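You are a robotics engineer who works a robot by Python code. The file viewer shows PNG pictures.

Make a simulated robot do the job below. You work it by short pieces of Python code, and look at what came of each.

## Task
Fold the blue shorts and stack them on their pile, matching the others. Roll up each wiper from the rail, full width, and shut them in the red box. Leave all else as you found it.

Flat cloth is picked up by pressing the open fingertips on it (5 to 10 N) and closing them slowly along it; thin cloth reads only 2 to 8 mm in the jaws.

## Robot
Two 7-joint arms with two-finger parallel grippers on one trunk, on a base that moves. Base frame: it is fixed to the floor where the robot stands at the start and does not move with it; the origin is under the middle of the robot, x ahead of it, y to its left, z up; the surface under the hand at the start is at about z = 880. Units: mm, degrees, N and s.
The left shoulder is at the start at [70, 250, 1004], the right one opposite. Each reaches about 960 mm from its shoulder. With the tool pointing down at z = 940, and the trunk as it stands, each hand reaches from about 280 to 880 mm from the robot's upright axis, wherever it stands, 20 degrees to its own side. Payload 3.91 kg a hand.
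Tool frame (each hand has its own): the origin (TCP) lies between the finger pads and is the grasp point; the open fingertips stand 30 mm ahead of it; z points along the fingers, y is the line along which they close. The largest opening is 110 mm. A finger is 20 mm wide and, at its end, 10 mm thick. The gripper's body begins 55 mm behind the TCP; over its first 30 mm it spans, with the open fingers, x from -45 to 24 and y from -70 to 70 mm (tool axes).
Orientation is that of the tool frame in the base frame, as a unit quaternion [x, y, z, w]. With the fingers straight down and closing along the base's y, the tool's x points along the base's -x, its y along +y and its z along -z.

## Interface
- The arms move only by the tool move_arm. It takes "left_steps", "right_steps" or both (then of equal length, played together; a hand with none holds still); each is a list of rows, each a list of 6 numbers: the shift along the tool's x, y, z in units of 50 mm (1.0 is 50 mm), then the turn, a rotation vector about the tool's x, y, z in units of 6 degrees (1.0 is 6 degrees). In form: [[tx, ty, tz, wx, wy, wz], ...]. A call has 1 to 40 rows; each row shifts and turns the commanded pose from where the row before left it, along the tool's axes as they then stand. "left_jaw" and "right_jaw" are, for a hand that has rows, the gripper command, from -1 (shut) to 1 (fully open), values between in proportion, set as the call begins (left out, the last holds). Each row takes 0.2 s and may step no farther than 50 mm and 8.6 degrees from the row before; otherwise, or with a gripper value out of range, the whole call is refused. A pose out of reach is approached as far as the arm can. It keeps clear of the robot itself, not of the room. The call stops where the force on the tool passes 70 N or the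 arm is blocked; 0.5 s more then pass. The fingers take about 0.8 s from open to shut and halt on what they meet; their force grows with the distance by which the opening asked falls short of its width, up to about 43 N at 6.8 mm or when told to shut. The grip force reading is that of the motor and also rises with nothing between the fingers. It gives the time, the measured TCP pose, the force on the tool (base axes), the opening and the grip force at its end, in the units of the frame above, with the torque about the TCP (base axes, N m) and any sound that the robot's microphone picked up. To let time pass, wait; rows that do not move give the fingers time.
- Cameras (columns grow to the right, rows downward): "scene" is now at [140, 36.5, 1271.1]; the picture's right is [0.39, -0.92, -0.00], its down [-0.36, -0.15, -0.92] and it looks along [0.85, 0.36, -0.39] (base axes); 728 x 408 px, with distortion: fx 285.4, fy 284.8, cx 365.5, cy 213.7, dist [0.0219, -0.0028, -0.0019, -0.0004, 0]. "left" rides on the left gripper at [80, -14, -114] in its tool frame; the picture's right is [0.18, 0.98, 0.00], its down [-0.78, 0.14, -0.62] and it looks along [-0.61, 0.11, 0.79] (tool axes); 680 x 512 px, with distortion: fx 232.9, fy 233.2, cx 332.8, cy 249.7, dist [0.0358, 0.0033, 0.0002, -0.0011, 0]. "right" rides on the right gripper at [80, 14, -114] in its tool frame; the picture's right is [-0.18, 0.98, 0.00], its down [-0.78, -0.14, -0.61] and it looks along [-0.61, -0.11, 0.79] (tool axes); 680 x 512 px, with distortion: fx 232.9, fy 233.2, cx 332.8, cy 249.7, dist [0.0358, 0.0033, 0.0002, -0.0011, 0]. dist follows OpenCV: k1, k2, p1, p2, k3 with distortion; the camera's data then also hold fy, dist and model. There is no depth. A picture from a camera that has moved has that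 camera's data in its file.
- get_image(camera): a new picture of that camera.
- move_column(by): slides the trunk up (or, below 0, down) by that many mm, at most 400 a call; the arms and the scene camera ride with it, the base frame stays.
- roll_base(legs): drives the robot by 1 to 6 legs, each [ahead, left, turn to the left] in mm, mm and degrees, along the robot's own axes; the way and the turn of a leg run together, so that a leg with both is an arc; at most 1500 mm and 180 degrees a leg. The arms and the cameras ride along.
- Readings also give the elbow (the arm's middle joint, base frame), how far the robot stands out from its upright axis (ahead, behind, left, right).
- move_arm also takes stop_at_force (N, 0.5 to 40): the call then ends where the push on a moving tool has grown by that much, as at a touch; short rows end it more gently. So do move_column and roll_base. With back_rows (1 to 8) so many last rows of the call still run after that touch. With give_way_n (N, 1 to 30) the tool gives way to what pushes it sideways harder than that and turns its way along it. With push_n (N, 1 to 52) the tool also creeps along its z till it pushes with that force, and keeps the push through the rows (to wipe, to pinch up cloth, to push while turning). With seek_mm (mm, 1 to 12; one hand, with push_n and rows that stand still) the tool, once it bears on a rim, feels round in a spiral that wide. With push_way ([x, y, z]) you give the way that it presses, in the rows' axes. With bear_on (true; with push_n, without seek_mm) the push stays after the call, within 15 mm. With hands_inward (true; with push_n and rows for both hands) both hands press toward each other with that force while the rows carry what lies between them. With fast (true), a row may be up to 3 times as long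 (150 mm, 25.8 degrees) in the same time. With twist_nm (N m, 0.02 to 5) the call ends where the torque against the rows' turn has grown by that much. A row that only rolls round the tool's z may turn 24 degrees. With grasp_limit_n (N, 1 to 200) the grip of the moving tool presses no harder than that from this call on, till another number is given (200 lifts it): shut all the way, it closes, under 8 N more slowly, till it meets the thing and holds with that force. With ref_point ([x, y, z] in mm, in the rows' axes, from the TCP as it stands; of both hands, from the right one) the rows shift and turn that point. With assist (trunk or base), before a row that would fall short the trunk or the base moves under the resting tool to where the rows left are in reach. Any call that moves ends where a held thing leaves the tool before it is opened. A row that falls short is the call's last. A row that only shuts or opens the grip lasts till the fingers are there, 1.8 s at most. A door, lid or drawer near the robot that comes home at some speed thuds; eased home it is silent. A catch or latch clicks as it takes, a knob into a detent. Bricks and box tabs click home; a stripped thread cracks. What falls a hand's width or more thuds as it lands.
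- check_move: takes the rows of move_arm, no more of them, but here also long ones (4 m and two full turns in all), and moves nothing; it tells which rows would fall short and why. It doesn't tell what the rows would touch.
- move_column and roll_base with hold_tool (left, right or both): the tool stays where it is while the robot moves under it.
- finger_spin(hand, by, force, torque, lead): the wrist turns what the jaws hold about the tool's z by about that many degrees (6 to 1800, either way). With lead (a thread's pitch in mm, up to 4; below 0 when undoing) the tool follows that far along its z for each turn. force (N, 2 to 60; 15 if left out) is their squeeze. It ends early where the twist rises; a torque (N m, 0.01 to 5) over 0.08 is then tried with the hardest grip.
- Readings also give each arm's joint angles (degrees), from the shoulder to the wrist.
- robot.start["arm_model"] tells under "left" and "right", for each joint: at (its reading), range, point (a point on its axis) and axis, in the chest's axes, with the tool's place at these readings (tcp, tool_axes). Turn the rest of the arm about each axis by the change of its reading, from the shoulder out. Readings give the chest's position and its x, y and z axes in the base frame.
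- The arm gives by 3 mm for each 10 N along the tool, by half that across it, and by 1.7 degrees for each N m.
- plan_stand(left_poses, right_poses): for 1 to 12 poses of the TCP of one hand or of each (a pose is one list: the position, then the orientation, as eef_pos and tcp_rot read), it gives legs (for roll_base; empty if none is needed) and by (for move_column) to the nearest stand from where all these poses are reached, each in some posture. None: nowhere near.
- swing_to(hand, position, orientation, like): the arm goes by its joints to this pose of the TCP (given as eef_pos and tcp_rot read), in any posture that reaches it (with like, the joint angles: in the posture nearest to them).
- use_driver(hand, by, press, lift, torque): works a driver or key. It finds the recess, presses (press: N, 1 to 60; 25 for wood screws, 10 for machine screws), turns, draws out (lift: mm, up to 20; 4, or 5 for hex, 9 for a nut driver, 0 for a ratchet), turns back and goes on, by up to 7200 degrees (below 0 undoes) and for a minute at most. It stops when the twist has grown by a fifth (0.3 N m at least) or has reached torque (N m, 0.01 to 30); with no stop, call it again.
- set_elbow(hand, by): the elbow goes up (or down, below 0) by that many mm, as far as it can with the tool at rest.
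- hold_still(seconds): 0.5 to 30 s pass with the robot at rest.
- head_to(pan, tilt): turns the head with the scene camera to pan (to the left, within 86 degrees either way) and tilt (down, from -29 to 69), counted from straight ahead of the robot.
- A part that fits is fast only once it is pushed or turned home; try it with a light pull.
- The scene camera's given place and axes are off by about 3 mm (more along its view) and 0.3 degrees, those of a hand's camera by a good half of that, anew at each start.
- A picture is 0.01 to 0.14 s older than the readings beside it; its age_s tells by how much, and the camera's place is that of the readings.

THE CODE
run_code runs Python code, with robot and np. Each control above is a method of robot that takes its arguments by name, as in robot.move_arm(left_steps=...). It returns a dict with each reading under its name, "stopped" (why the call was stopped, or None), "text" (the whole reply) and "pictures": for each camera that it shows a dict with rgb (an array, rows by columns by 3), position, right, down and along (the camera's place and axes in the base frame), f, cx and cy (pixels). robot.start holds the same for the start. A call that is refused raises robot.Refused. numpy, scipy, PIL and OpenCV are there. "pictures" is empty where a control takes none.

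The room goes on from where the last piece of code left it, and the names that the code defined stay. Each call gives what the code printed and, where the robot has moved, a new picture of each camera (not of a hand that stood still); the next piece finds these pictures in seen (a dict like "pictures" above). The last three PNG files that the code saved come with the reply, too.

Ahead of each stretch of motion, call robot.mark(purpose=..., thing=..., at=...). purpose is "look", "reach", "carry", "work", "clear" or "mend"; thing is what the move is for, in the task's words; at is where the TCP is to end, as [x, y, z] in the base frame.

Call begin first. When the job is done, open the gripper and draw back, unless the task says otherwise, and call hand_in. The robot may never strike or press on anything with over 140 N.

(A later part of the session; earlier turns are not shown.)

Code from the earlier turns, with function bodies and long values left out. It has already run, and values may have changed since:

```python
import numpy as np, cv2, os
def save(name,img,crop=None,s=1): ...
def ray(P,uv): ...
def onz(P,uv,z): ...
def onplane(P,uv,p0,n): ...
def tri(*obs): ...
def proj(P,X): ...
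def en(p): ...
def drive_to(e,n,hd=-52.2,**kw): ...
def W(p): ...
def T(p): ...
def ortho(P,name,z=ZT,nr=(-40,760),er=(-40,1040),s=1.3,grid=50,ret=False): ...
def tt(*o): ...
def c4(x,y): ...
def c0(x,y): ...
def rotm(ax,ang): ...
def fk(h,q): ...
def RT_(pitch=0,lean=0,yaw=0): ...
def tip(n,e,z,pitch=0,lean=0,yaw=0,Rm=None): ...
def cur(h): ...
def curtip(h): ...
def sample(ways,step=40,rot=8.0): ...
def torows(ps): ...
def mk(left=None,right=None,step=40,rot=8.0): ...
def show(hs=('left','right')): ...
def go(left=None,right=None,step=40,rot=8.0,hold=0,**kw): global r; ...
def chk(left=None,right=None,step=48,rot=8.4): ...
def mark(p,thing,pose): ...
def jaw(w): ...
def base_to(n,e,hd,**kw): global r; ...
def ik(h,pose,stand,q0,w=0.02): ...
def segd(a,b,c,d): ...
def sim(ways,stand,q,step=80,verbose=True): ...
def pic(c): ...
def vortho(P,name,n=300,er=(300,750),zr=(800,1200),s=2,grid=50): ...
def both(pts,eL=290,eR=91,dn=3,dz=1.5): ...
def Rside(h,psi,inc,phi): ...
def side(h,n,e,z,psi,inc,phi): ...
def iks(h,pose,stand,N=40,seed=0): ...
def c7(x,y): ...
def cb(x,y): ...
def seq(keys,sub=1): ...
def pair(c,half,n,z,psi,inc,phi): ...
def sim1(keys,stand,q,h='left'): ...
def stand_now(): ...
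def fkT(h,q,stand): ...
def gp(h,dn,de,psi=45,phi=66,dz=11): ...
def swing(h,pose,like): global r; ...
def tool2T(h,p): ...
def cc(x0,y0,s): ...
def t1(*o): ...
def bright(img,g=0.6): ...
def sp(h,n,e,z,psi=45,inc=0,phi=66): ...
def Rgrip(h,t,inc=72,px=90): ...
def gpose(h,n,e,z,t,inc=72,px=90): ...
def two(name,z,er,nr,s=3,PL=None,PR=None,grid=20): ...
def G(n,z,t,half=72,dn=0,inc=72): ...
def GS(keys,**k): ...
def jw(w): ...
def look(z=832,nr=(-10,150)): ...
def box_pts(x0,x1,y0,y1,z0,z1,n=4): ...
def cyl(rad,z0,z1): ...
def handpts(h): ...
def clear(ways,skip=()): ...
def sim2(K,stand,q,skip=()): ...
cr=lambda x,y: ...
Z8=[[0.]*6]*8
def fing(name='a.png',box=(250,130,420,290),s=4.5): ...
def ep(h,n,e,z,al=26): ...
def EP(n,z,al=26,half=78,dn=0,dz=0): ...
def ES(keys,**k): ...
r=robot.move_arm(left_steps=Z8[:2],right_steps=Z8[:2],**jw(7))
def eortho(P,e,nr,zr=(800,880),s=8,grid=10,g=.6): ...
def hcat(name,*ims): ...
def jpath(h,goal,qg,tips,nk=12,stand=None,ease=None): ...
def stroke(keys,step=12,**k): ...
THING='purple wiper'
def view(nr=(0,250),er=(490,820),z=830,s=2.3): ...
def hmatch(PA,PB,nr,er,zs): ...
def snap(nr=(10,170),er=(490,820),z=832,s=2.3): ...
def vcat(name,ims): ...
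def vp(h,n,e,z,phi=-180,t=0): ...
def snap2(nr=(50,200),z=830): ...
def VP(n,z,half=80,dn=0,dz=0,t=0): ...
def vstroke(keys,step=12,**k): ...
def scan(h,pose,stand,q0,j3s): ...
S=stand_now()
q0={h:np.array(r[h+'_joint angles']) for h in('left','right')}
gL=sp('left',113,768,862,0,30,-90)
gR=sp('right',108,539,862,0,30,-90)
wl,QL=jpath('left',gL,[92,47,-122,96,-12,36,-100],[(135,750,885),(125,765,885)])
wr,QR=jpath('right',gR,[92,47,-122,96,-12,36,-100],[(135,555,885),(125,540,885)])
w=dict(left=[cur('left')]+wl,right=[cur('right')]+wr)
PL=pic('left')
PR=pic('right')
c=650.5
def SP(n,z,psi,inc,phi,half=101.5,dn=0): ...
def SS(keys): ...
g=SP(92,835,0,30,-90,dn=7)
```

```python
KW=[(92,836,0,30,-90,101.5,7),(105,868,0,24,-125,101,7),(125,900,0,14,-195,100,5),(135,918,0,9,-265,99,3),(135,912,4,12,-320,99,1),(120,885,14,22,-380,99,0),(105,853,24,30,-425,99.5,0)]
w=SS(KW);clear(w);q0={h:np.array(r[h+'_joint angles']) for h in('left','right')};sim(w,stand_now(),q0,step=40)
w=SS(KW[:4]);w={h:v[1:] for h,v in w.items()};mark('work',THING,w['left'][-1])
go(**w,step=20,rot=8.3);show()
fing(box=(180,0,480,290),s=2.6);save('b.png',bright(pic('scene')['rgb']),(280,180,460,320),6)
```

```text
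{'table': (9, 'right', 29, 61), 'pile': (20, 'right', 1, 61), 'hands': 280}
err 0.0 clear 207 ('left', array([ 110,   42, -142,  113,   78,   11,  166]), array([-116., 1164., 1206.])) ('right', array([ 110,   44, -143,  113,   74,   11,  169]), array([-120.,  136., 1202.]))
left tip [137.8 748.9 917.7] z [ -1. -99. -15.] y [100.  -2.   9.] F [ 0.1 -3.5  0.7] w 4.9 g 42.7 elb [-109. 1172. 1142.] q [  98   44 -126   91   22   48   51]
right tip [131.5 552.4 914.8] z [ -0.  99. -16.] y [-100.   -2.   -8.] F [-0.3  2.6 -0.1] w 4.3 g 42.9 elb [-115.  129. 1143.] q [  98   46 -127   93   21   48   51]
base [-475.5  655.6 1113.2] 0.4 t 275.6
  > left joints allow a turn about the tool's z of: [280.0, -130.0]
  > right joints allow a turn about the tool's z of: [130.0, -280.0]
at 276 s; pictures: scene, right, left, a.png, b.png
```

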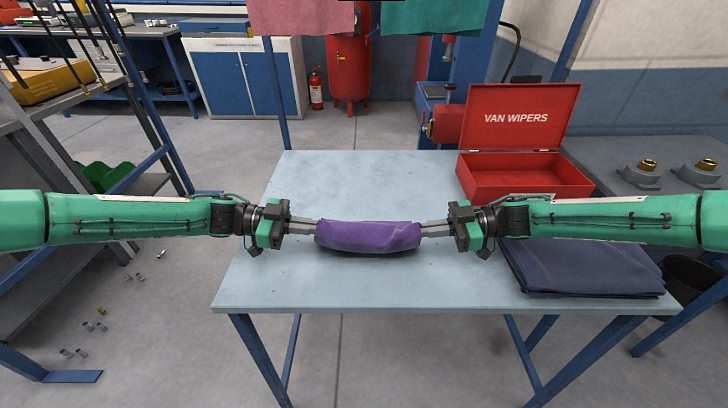

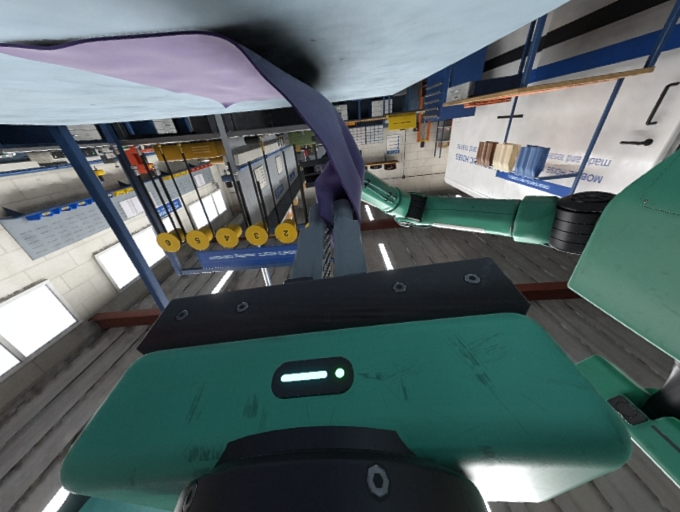

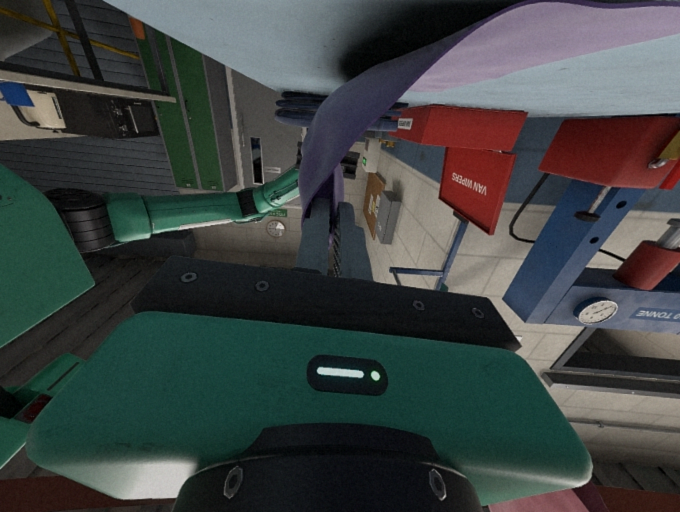

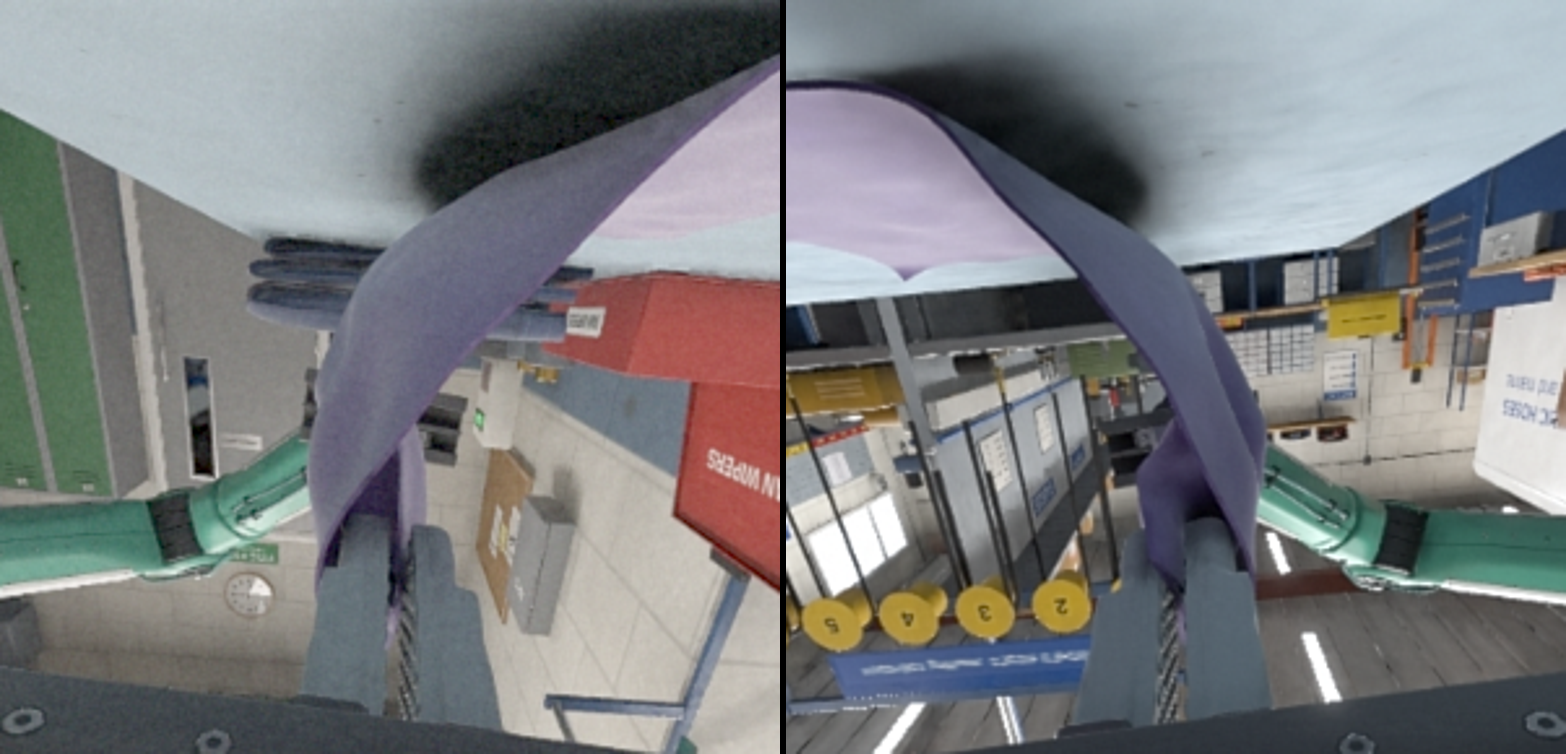

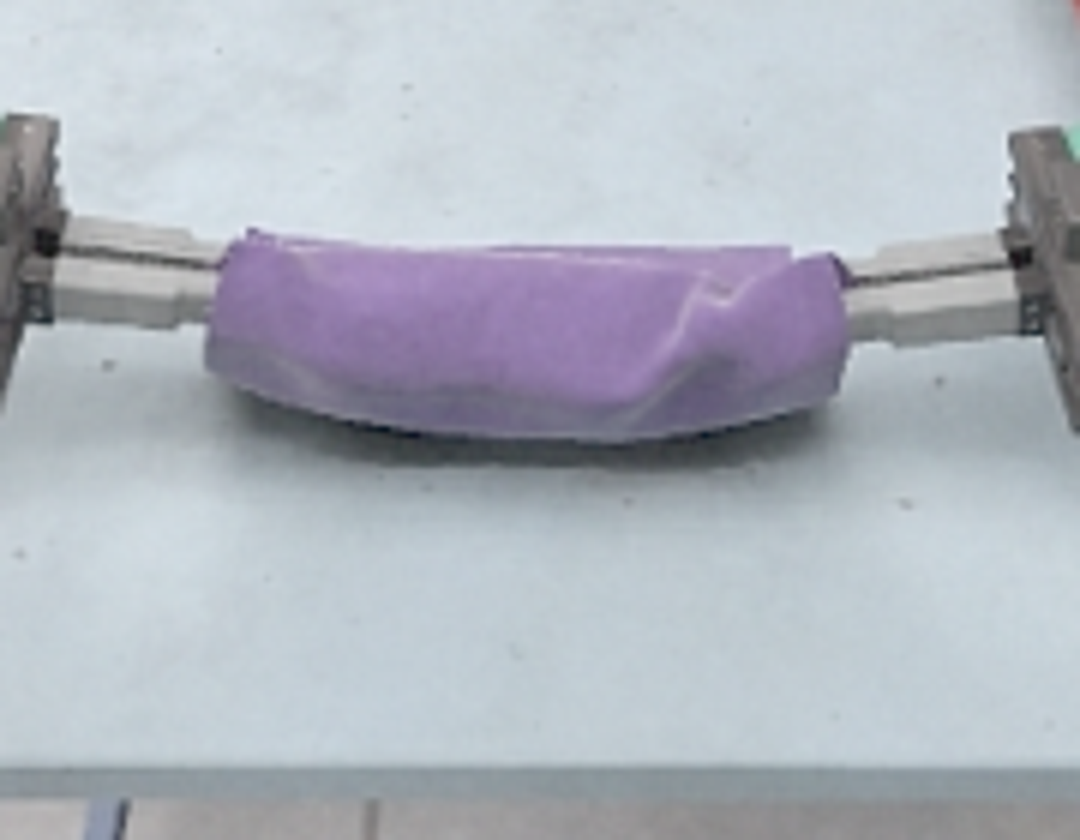

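```python
w=SS(KW[3:]);w={h:v[1:] for h,v in w.items()};mark('work',THING,w['left'][-1])
go(**w,step=20,rot=8.3);show()
fing(box=(180,0,480,290),s=2.6);save('b.png',bright(pic('scene')['rgb']),(280,180,460,320),6)
```

```text
left tip [104.7 750.9 853.2] z [ 35. -79. -50.] y [-91. -17. -37.] F [0.4 0.5 1.7] w 4.6 g 43.4 elb [-129. 1185. 1183.] q [ 107   46 -136  114   67    6  173]
right tip [104.5 549.8 853.1] z [ 35.  79. -50.] y [ 91. -17.  36.] F [-0.8  1.  -0.7] w 4.1 g 43.3 elb [-127.  128. 1195.] q [ 110   46 -141  114   68    9  173]
base [-475.5  655.6 1113.3] 0.4 t 280.5
  > left joints allow a turn about the tool's z of: [360.0, -10.0]
  > right joints allow a turn about the tool's z of: [10.0, -360.0]
at 281 s; pictures: scene, right, left, a.png, b.png
```

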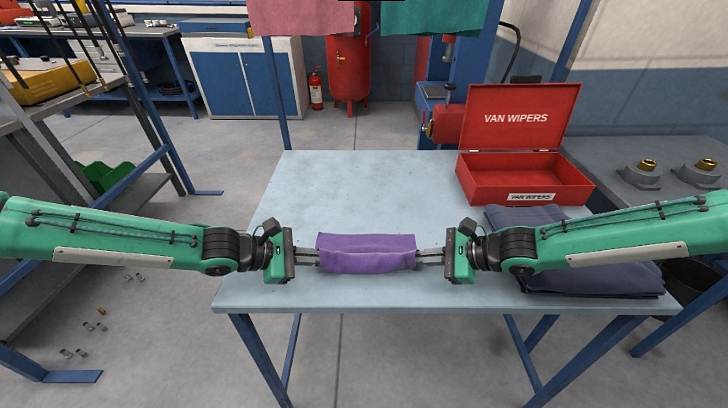

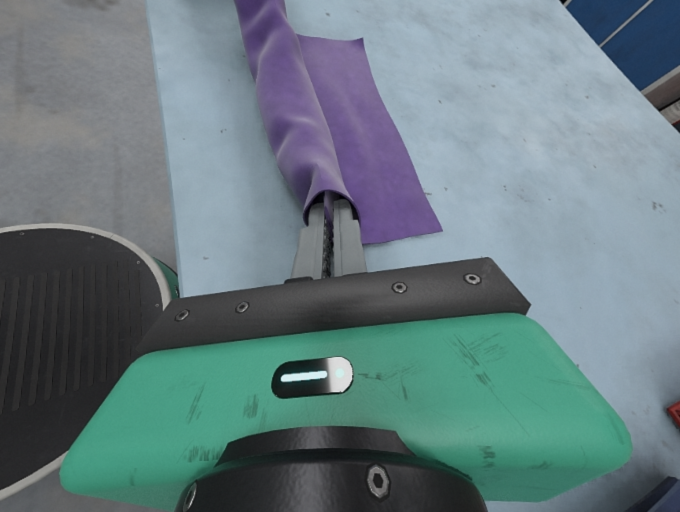

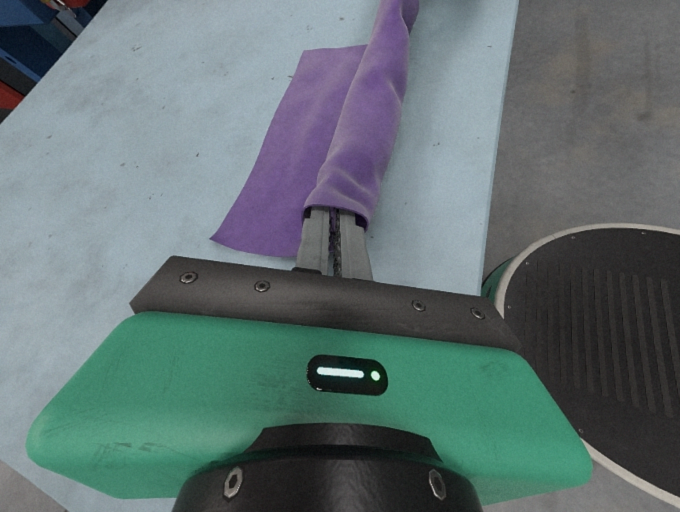

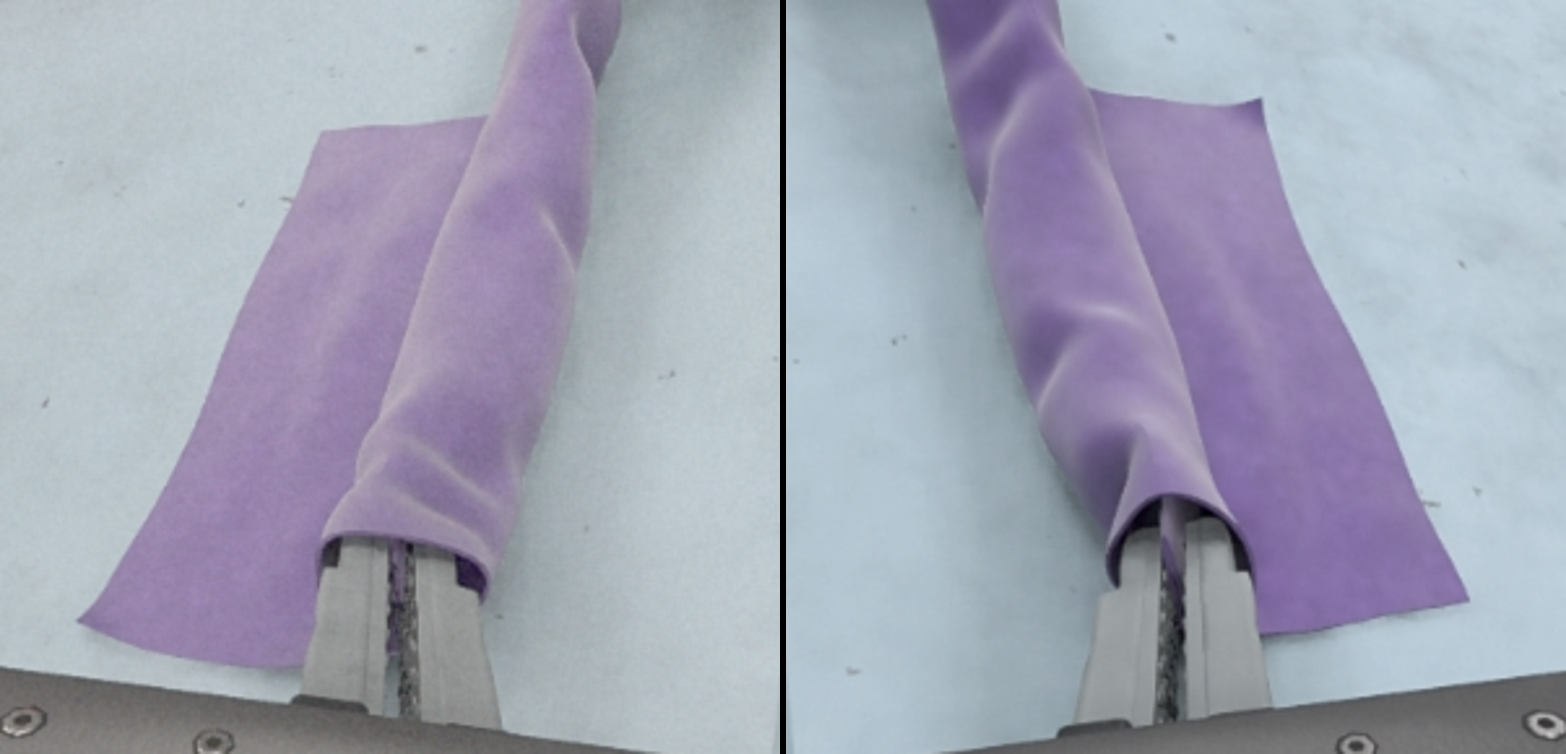

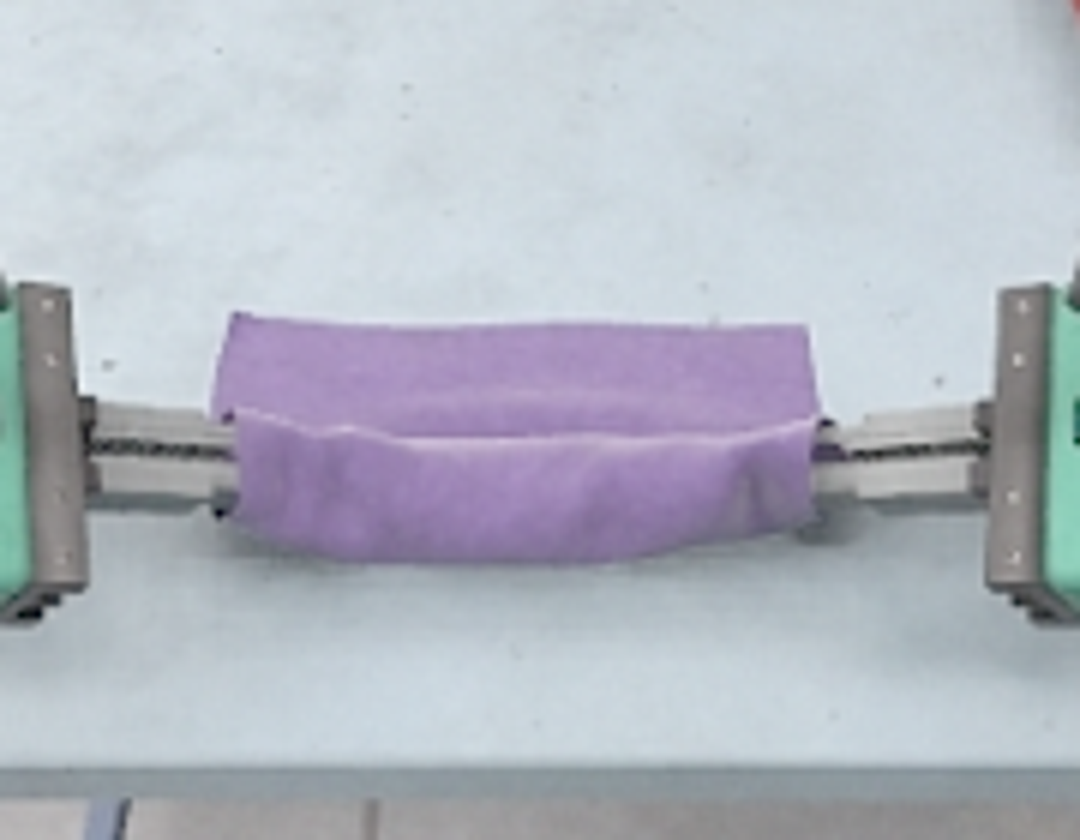

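```python
KO=[(105,853,24,30,-425,99.5,0),(100,856,22,30,-421,113,0),(95,864,18,30,-412,128,0)]
KB=[KO[-1],(97,892,10,30,-375,130,0),(100,908,0,31,-300,122,0),(100,906,0,31,-200,118,0),(100,888,0,30,-125,117,0),(100,870,0,30,-90,117,0)]
clear(SS(KO));clear(SS(KB));q0={h:np.array(r[h+'_joint angles']) for h in('left','right')};sim(SS(KO+KB[1:]),stand_now(),q0,step=40)
def run(K,purpose,**k):
    w=SS(K);w={h:v[1:] for h,v in w.items()};mark(purpose,THING,w['left'][-1]);go(**w,**k)
mark('clear',THING,SP(*KO[-1])['left'])
r=robot.move_arm(left_steps=Z8[:1],right_steps=Z8[:1],**jw(10));print(r['left_grip_width'],r['right_grip_width'])
run(KO,'clear',step=8,rot=5);show()
fing(box=(180,0,480,290),s=2.6);save('b.png',bright(pic('scene')['rgb']),(280,180,460,320),6)
```

```text
{'table': (26, 'right', 0, 5), 'pile': (33, 'right', 3, 5), 'hands': 280}
{'table': (33, 'right', 0, 59), 'pile': (20, 'right', 30, 59), 'hands': 304}
err 11.9 clear 207 ('left', array([ 71,  53, -84, 100, -48,  46, -70]), array([-165., 1212., 1032.])) ('right', array([ 71,  55, -85, 100, -47,  46, -71]), array([-166.,   91., 1035.]))
9.5 10.0
left tip [ 97.4 768.  857.9] z [ 32. -81. -50.] y [-89.  -7. -46.] F [0.6 0.7 1.4] w 9.5 g 0.0 elb [-128. 1173. 1220.] q [ 114   43 -146  114   63   14  172]
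right tip [ 99.3 537.9 855.9] z [ 33.  80. -50.] y [ 90. -11.  42.] F [-0.7  0.7 -0.5] w 10.0 g 0.4 elb [-129.  133. 1217.] q [ 114   45 -146  114   65   13  173]
base [-475.5  655.6 1114.5] 0.4 t 282.4
  > right hand out of reach, approached as far as the arm can: row 3 (row 3: joint 3, 7 at its end (1 is at the shoulder); short by 7.0 mm and 3.0 degrees)
  > left joints allow a turn about the tool's z of: [360.0, 0.0]
  > right joints allow a turn about the tool's z of: [0.0, -360.0]
at 283 s; pictures: scene, right, left, a.png, b.png
```

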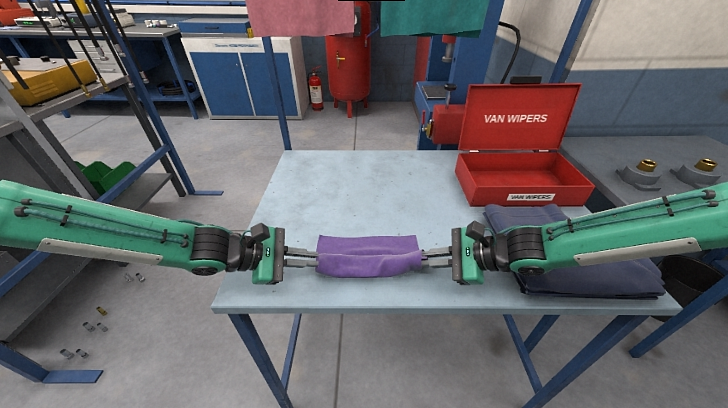

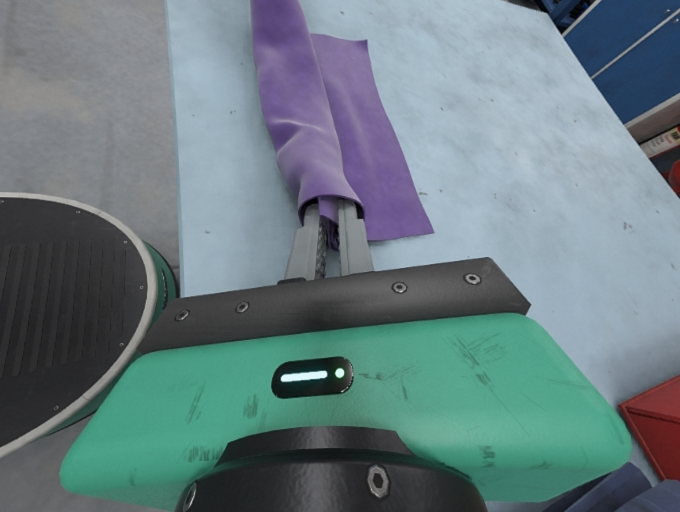

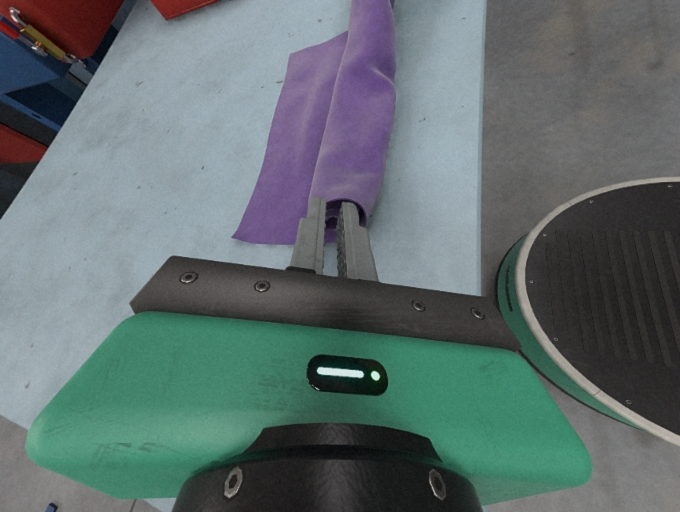

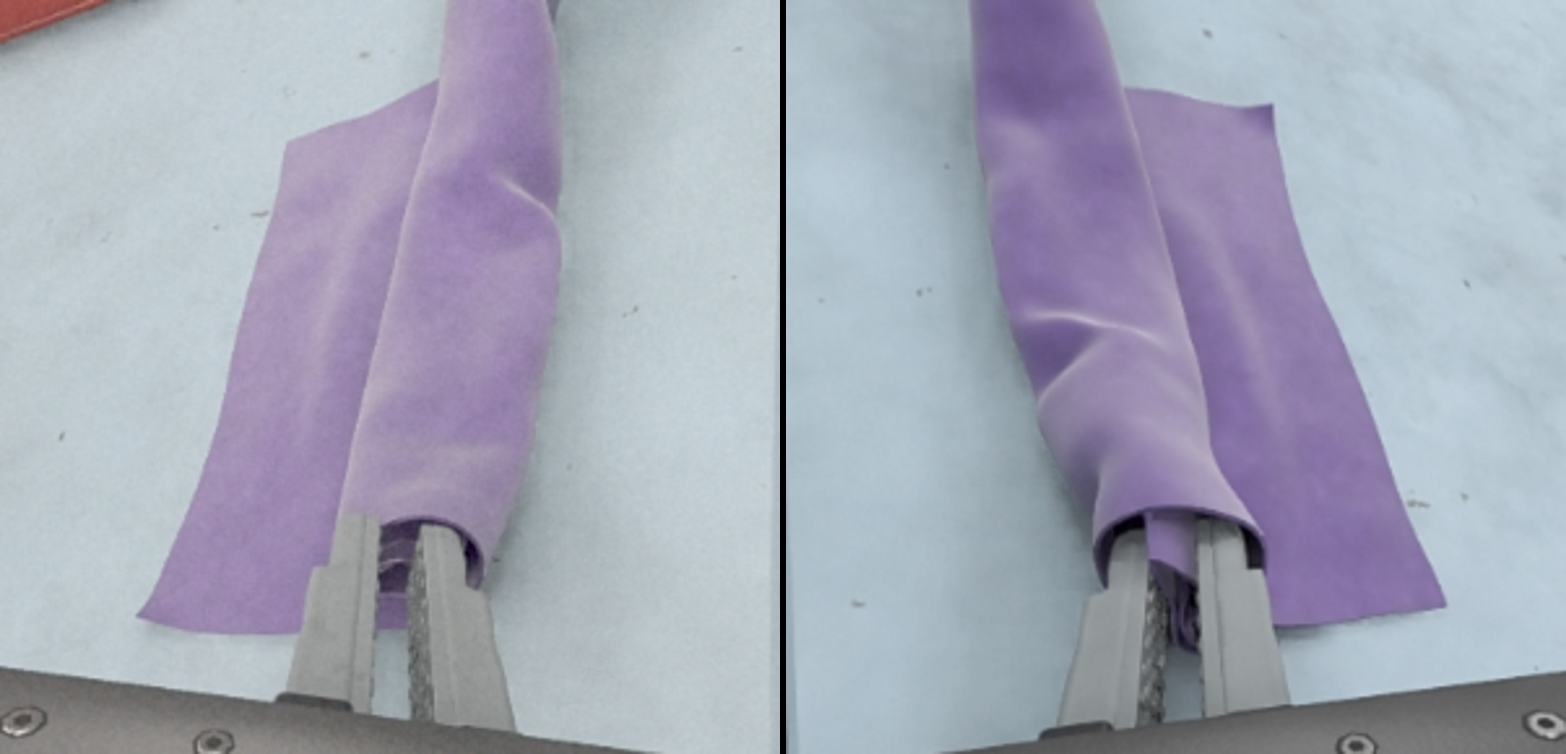

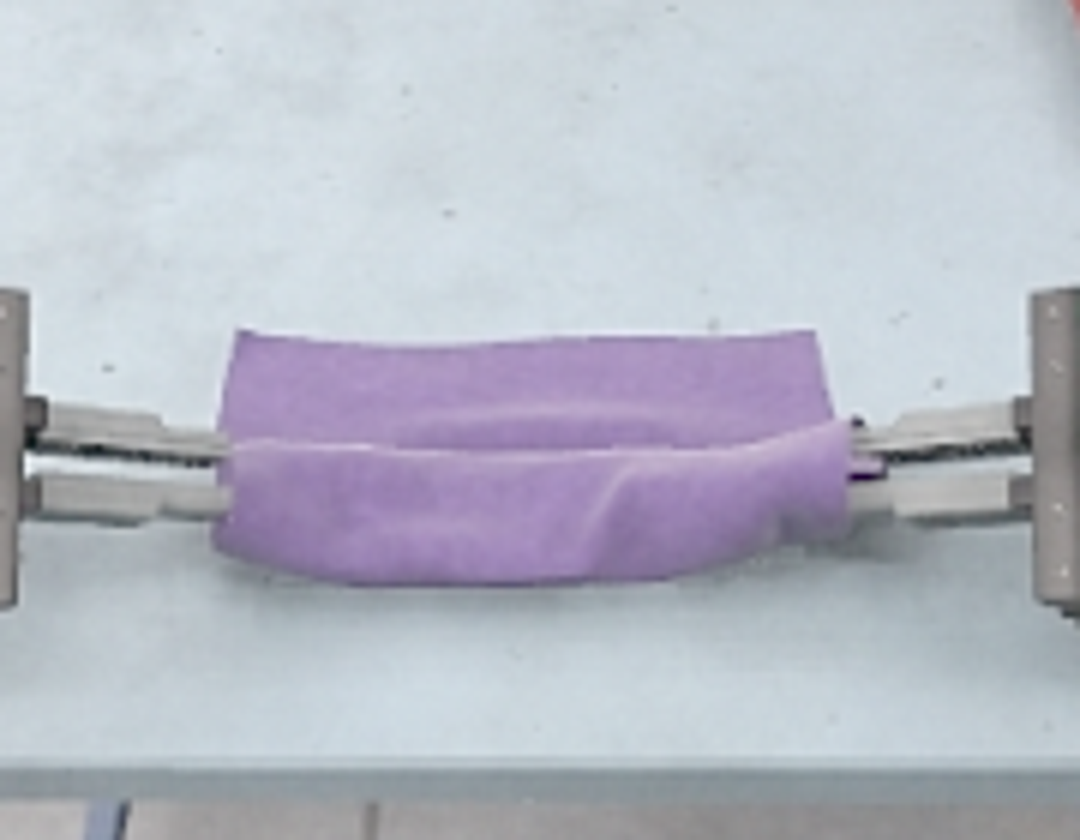

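```python
S=stand_now()
for n_,e_,z_,psi,inc in((99,538,856,22,30),(92,522,866,24,30),(86,508,876,26,30),(92,522,866,28,32),(86,508,878,32,34),(92,522,866,20,30),(86,508,878,18,32)):
    o=scan('right',sp('right',n_,e_,z_,psi,inc,-410),S,[114,45,-146,114,65,13,165],(-144,))[0];print(n_,e_,z_,psi,inc,o)
```

```text
99 538 856 22 30 (-144, 0, [112, 46, -144, 113, 56, 12, 169], [-130, 127, 1206])
92 522 866 24 30 (-144, 0, [113, 50, -144, 116, 54, 10, 171], [-150, 108, 1205])
86 508 876 26 30 (-144, 0, [115, 53, -144, 118, 51, 8, 174], [-170, 92, 1205])
92 522 866 28 32 (-144, 0, [114, 50, -144, 118, 88, 6, 140], [-150, 109, 1210])
86 508 878 32 34 (-144, 0, [117, 53, -144, 121, 158, 4, 72], [-169, 96, 1215])
92 522 866 20 30 (-144, 0, [113, 49, -144, 114, 36, 14, 188], [-147, 111, 1206])
86 508 878 18 32 (-144, 0, [116, 52, -144, 114, 13, 15, 209], [-163, 100, 1212])
at 283 s; pictures: none, as the robot has not moved
```

```python
KO2=[(98,857,22,30,-418,115,0),(92,865,25,30.5,-404,129,0),(86,876,27,31,-394,143,0)]
run(KO2,'clear',step=16,rot=8.3,**jw(13));show()
fing(box=(180,0,480,290),s=2.6);save('b.png',bright(pic('scene')['rgb']),(280,180,460,320),6)
```

```text
left tip [ 86.7 793.3 876.3] z [ 38. -77. -52.] y [-69.  13. -71.] F [0.2 0.4 1.7] w 13.5 g 0.1 elb [-169. 1213. 1206.] q [ 114   52 -142  119   55    5  155]
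right tip [ 85.8 508.3 875. ] z [ 39.  77. -51.] y [69. 13. 71.] F [-0.7  0.3 -0.7] w 13.2 g 0.0 elb [-173.   90. 1204.] q [ 115   54 -143  119   55    5  154]
base [-475.4  655.7 1114.5] 0.4 t 284.1
  > left joints allow a turn about the tool's z of: [360.0, -30.0]
  > right joints allow a turn about the tool's z of: [30.0, -360.0]
at 284 s; pictures: scene, right, left, a.png, b.png
```

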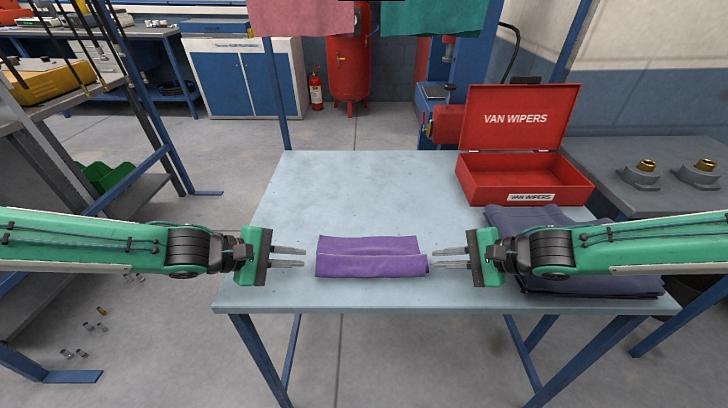

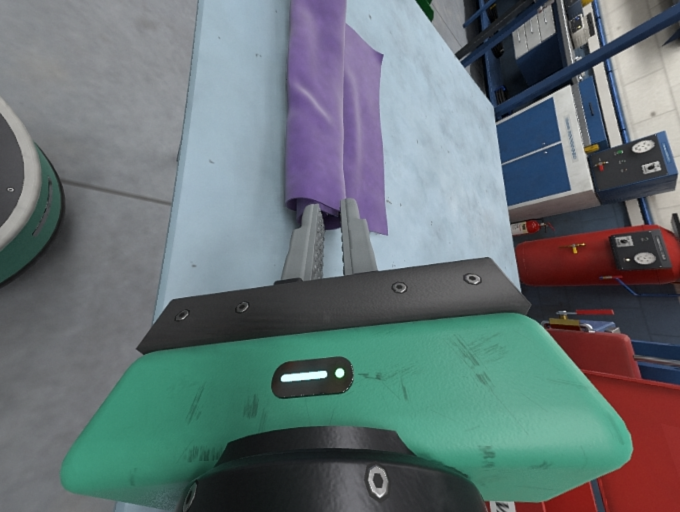

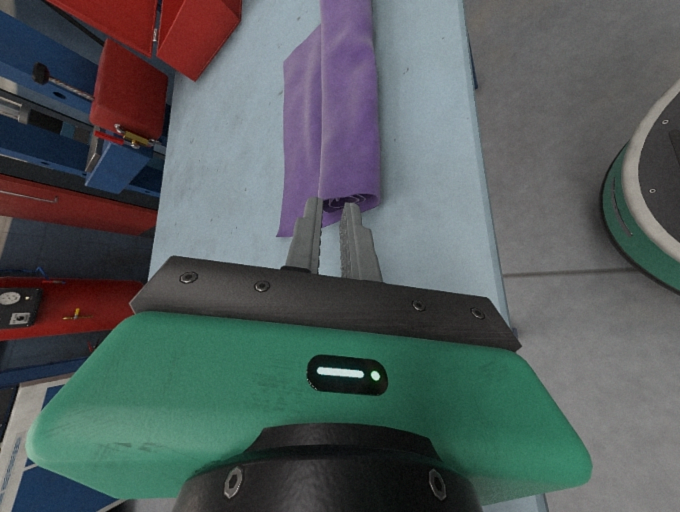

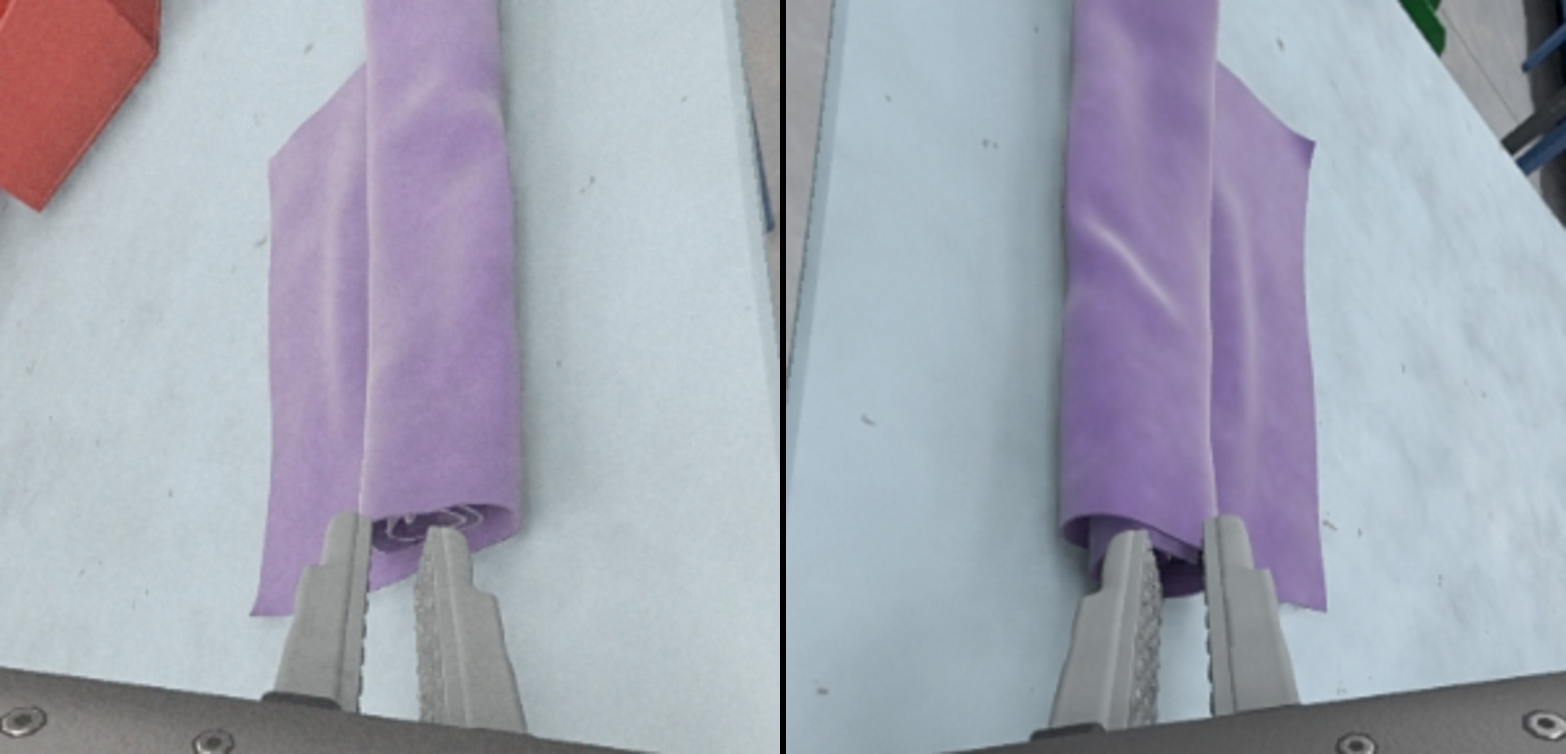

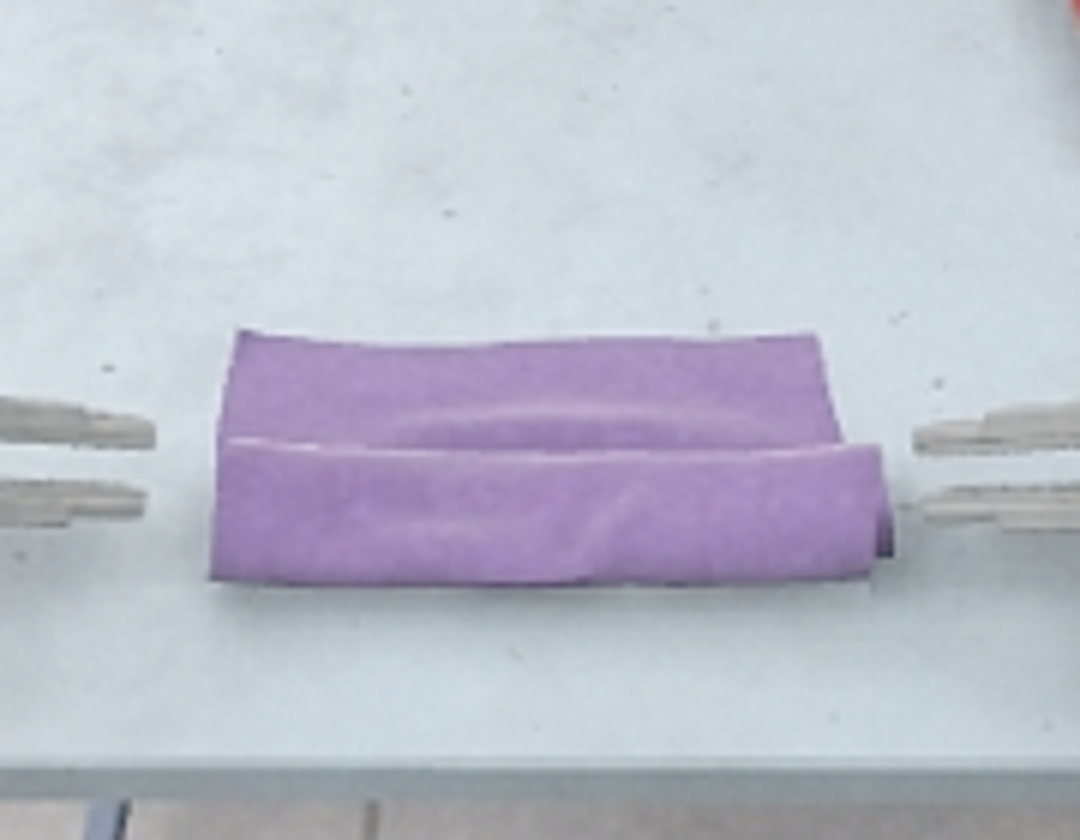

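```python
c=646
KB=[(86,876,27,31,-394,143,0),(96,902,14,31,-350,132,0),(100,910,2,31,-285,122,0),(100,906,0,31,-200,118,0),(100,888,0,30,-125,117,0),(100,872,0,30,-90,117,0)]
w=SS(KB);clear(w);q0={h:np.array(r[h+'_joint angles']) for h in('left','right')};sim(w,stand_now(),q0,step=40)
run(KB,'reach',step=30,rot=16,fast=True,hold=1,**jw(68));show()
def ends(nr=(40,210),z=834):
    PL=pic('left');PR=pic('right');cc_=int(c)
    hcat('t.png',ortho(PL,None,z=z,er=(cc_+30,cc_+170),nr=nr,s=5,grid=10,ret=True),ortho(PR,None,z=z,er=(cc_-170,cc_-30),nr=nr,s=5,grid=10,ret=True))
ends()
```

```text
{'table': (38, 'left', 0, 56), 'pile': (20, 'right', 27, 56), 'hands': 304}
err 0.0 clear 257 ('left', array([ 74,  52, -89, 100, -45,  44, -71]), array([-159., 1211., 1045.])) ('right', array([ 72,  55, -87, 100, -45,  46, -72]), array([-167.,   89., 1043.]))
left tip [100.2 763.5 871.5] z [ -0. -86. -50.] y [-100.    0.   -0.] F [-0.   0.1 -0.4] w 67.8 g 0.0 elb [-165. 1212. 1025.] q [ 69  53 -81 101 -51  47 -67]
right tip [100.5 528.5 872.6] z [ -0.  87. -50.] y [100.   0.   0.] F [-0.3 -0.  -0.1] w 68.0 g 0.0 elb [-176.   90. 1022.] q [ 67  55 -78 101 -50  49 -69]
base [-475.5  655.6 1114.1] 0.4 t 289.0
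  > left joints allow a turn about the tool's z of: [110.0, -290.0]
  > right joints allow a turn about the tool's z of: [290.0, -110.0]
at 289 s; pictures: scene, right, left, t.png
```

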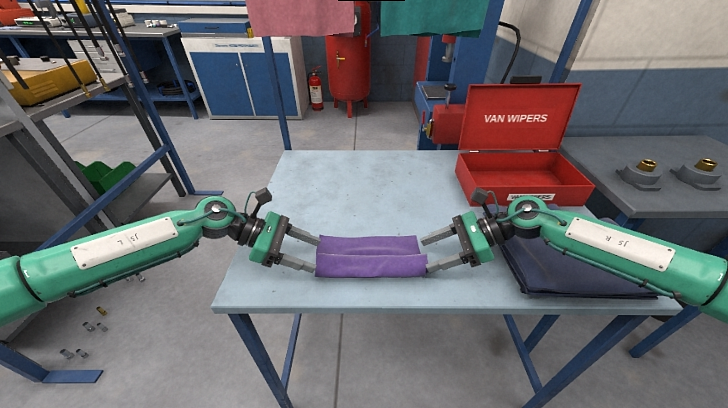

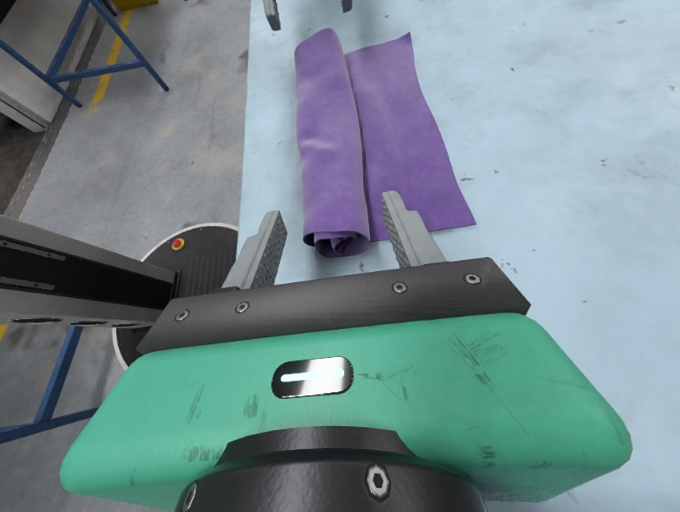

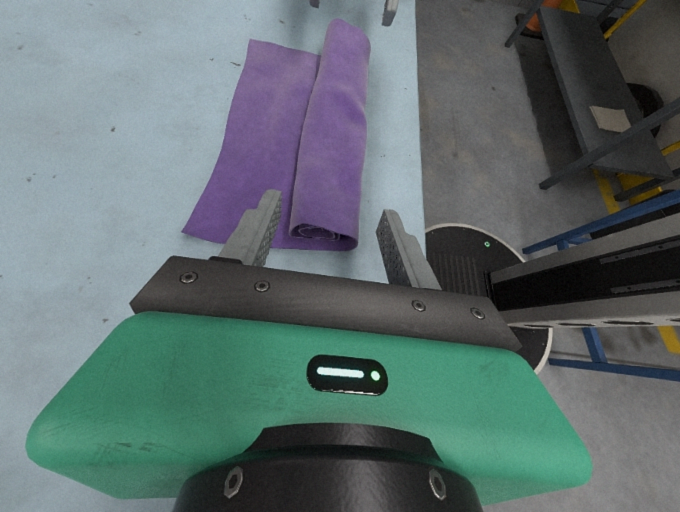

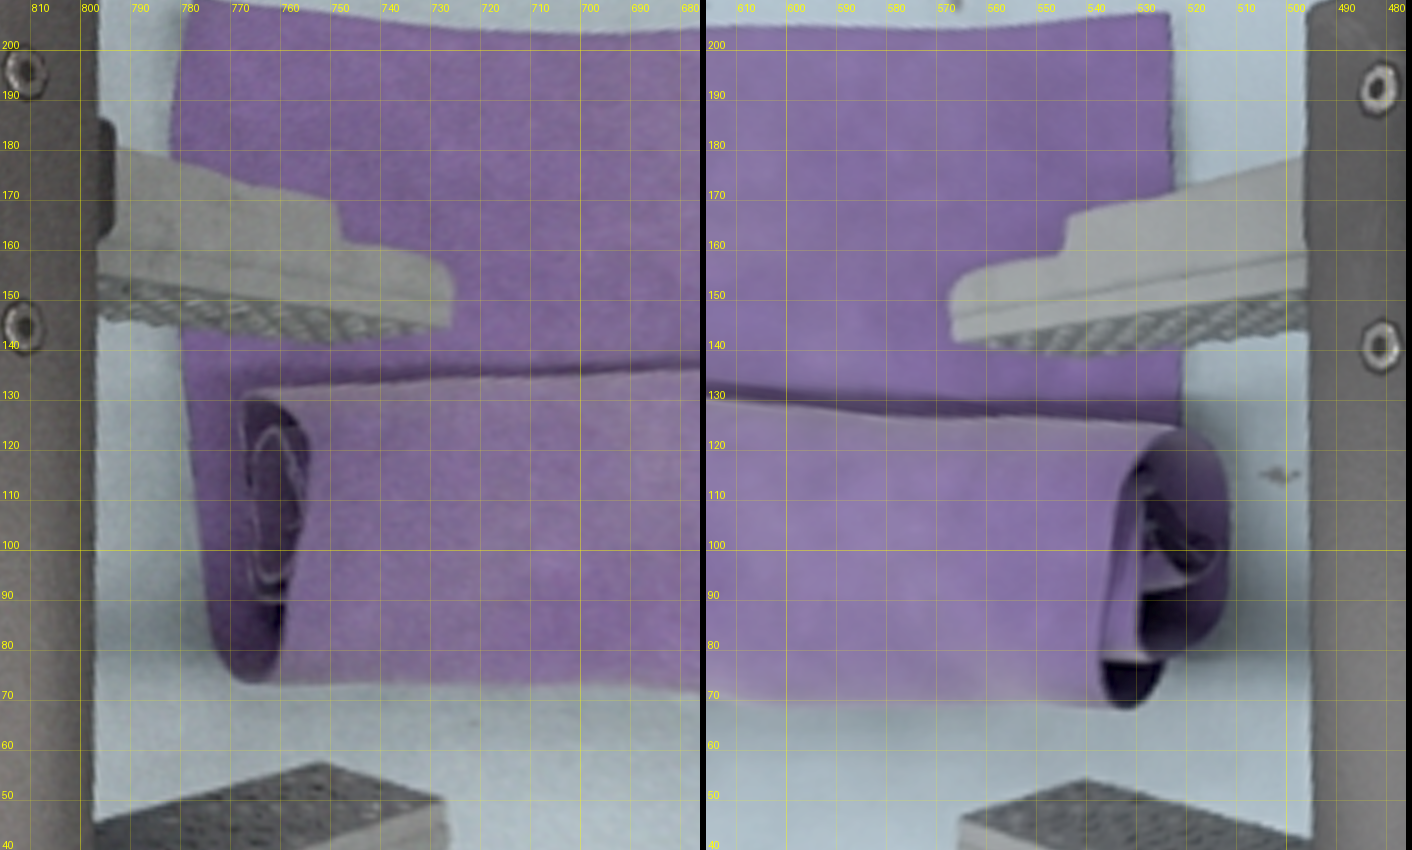

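```python
c=646.5
def grip(n,dn,half,w0,z=835,wend=8):
    g=SP(n,z,0,30,-90,half,dn);mark('reach',THING,g['left'])
    go(left=[g['left']],right=[g['right']],step=10,**jw(w0));print(r['left_ft_force'],r['right_ft_force'])
    nb=n-w0/2+5
    g=SP(nb+14,z+.5,0,30,-90,half,dn);go(left=[g['left']],right=[g['right']],step=7,**jw(30))
    g=SP(nb+7,z+2,0,30,-90,half,dn);go(left=[g['left']],right=[g['right']],step=4,hold=2,left_jaw=-1,right_jaw=-1)
grip(100.5,2.5,97.5,68,z=835);show()
fing(box=(200,0,460,290),s=3);save('b.png',bright(pic('scene')['rgb']),(280,180,460,320),6)
```

```text
[0.3, 0.1, 0.0] [-0.4, 0.3, 0.0]
left tip [ 80.9 743.3 838.6] z [  0. -87. -49.] y [-100.    0.   -1.] F [ 0.4 -1.4  4.1] w 7.8 g 32.8 elb [-167. 1207. 1006.] q [ 65  52 -82 103 -53  42 -68]
right tip [ 75.8 550.1 837.4] z [ -0.  87. -50.] y [100.   0.  -0.] F [0.1 1.9 2.9] w 6.2 g 25.5 elb [-179.   93. 1005.] q [ 63  54 -80 104 -54  44 -68]
base [-475.4  655.7 1114.2] 0.4 t 292.4
  > left_mean force: [-1.15, -1.47, 3.42]
  > right_mean force: [1.8, 1.2, 1.97]
  > left joints allow a turn about the tool's z of: [110.0, -300.0]
  > right joints allow a turn about the tool's z of: [300.0, -110.0]
at 292 s; pictures: scene, right, left, a.png, b.png
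```

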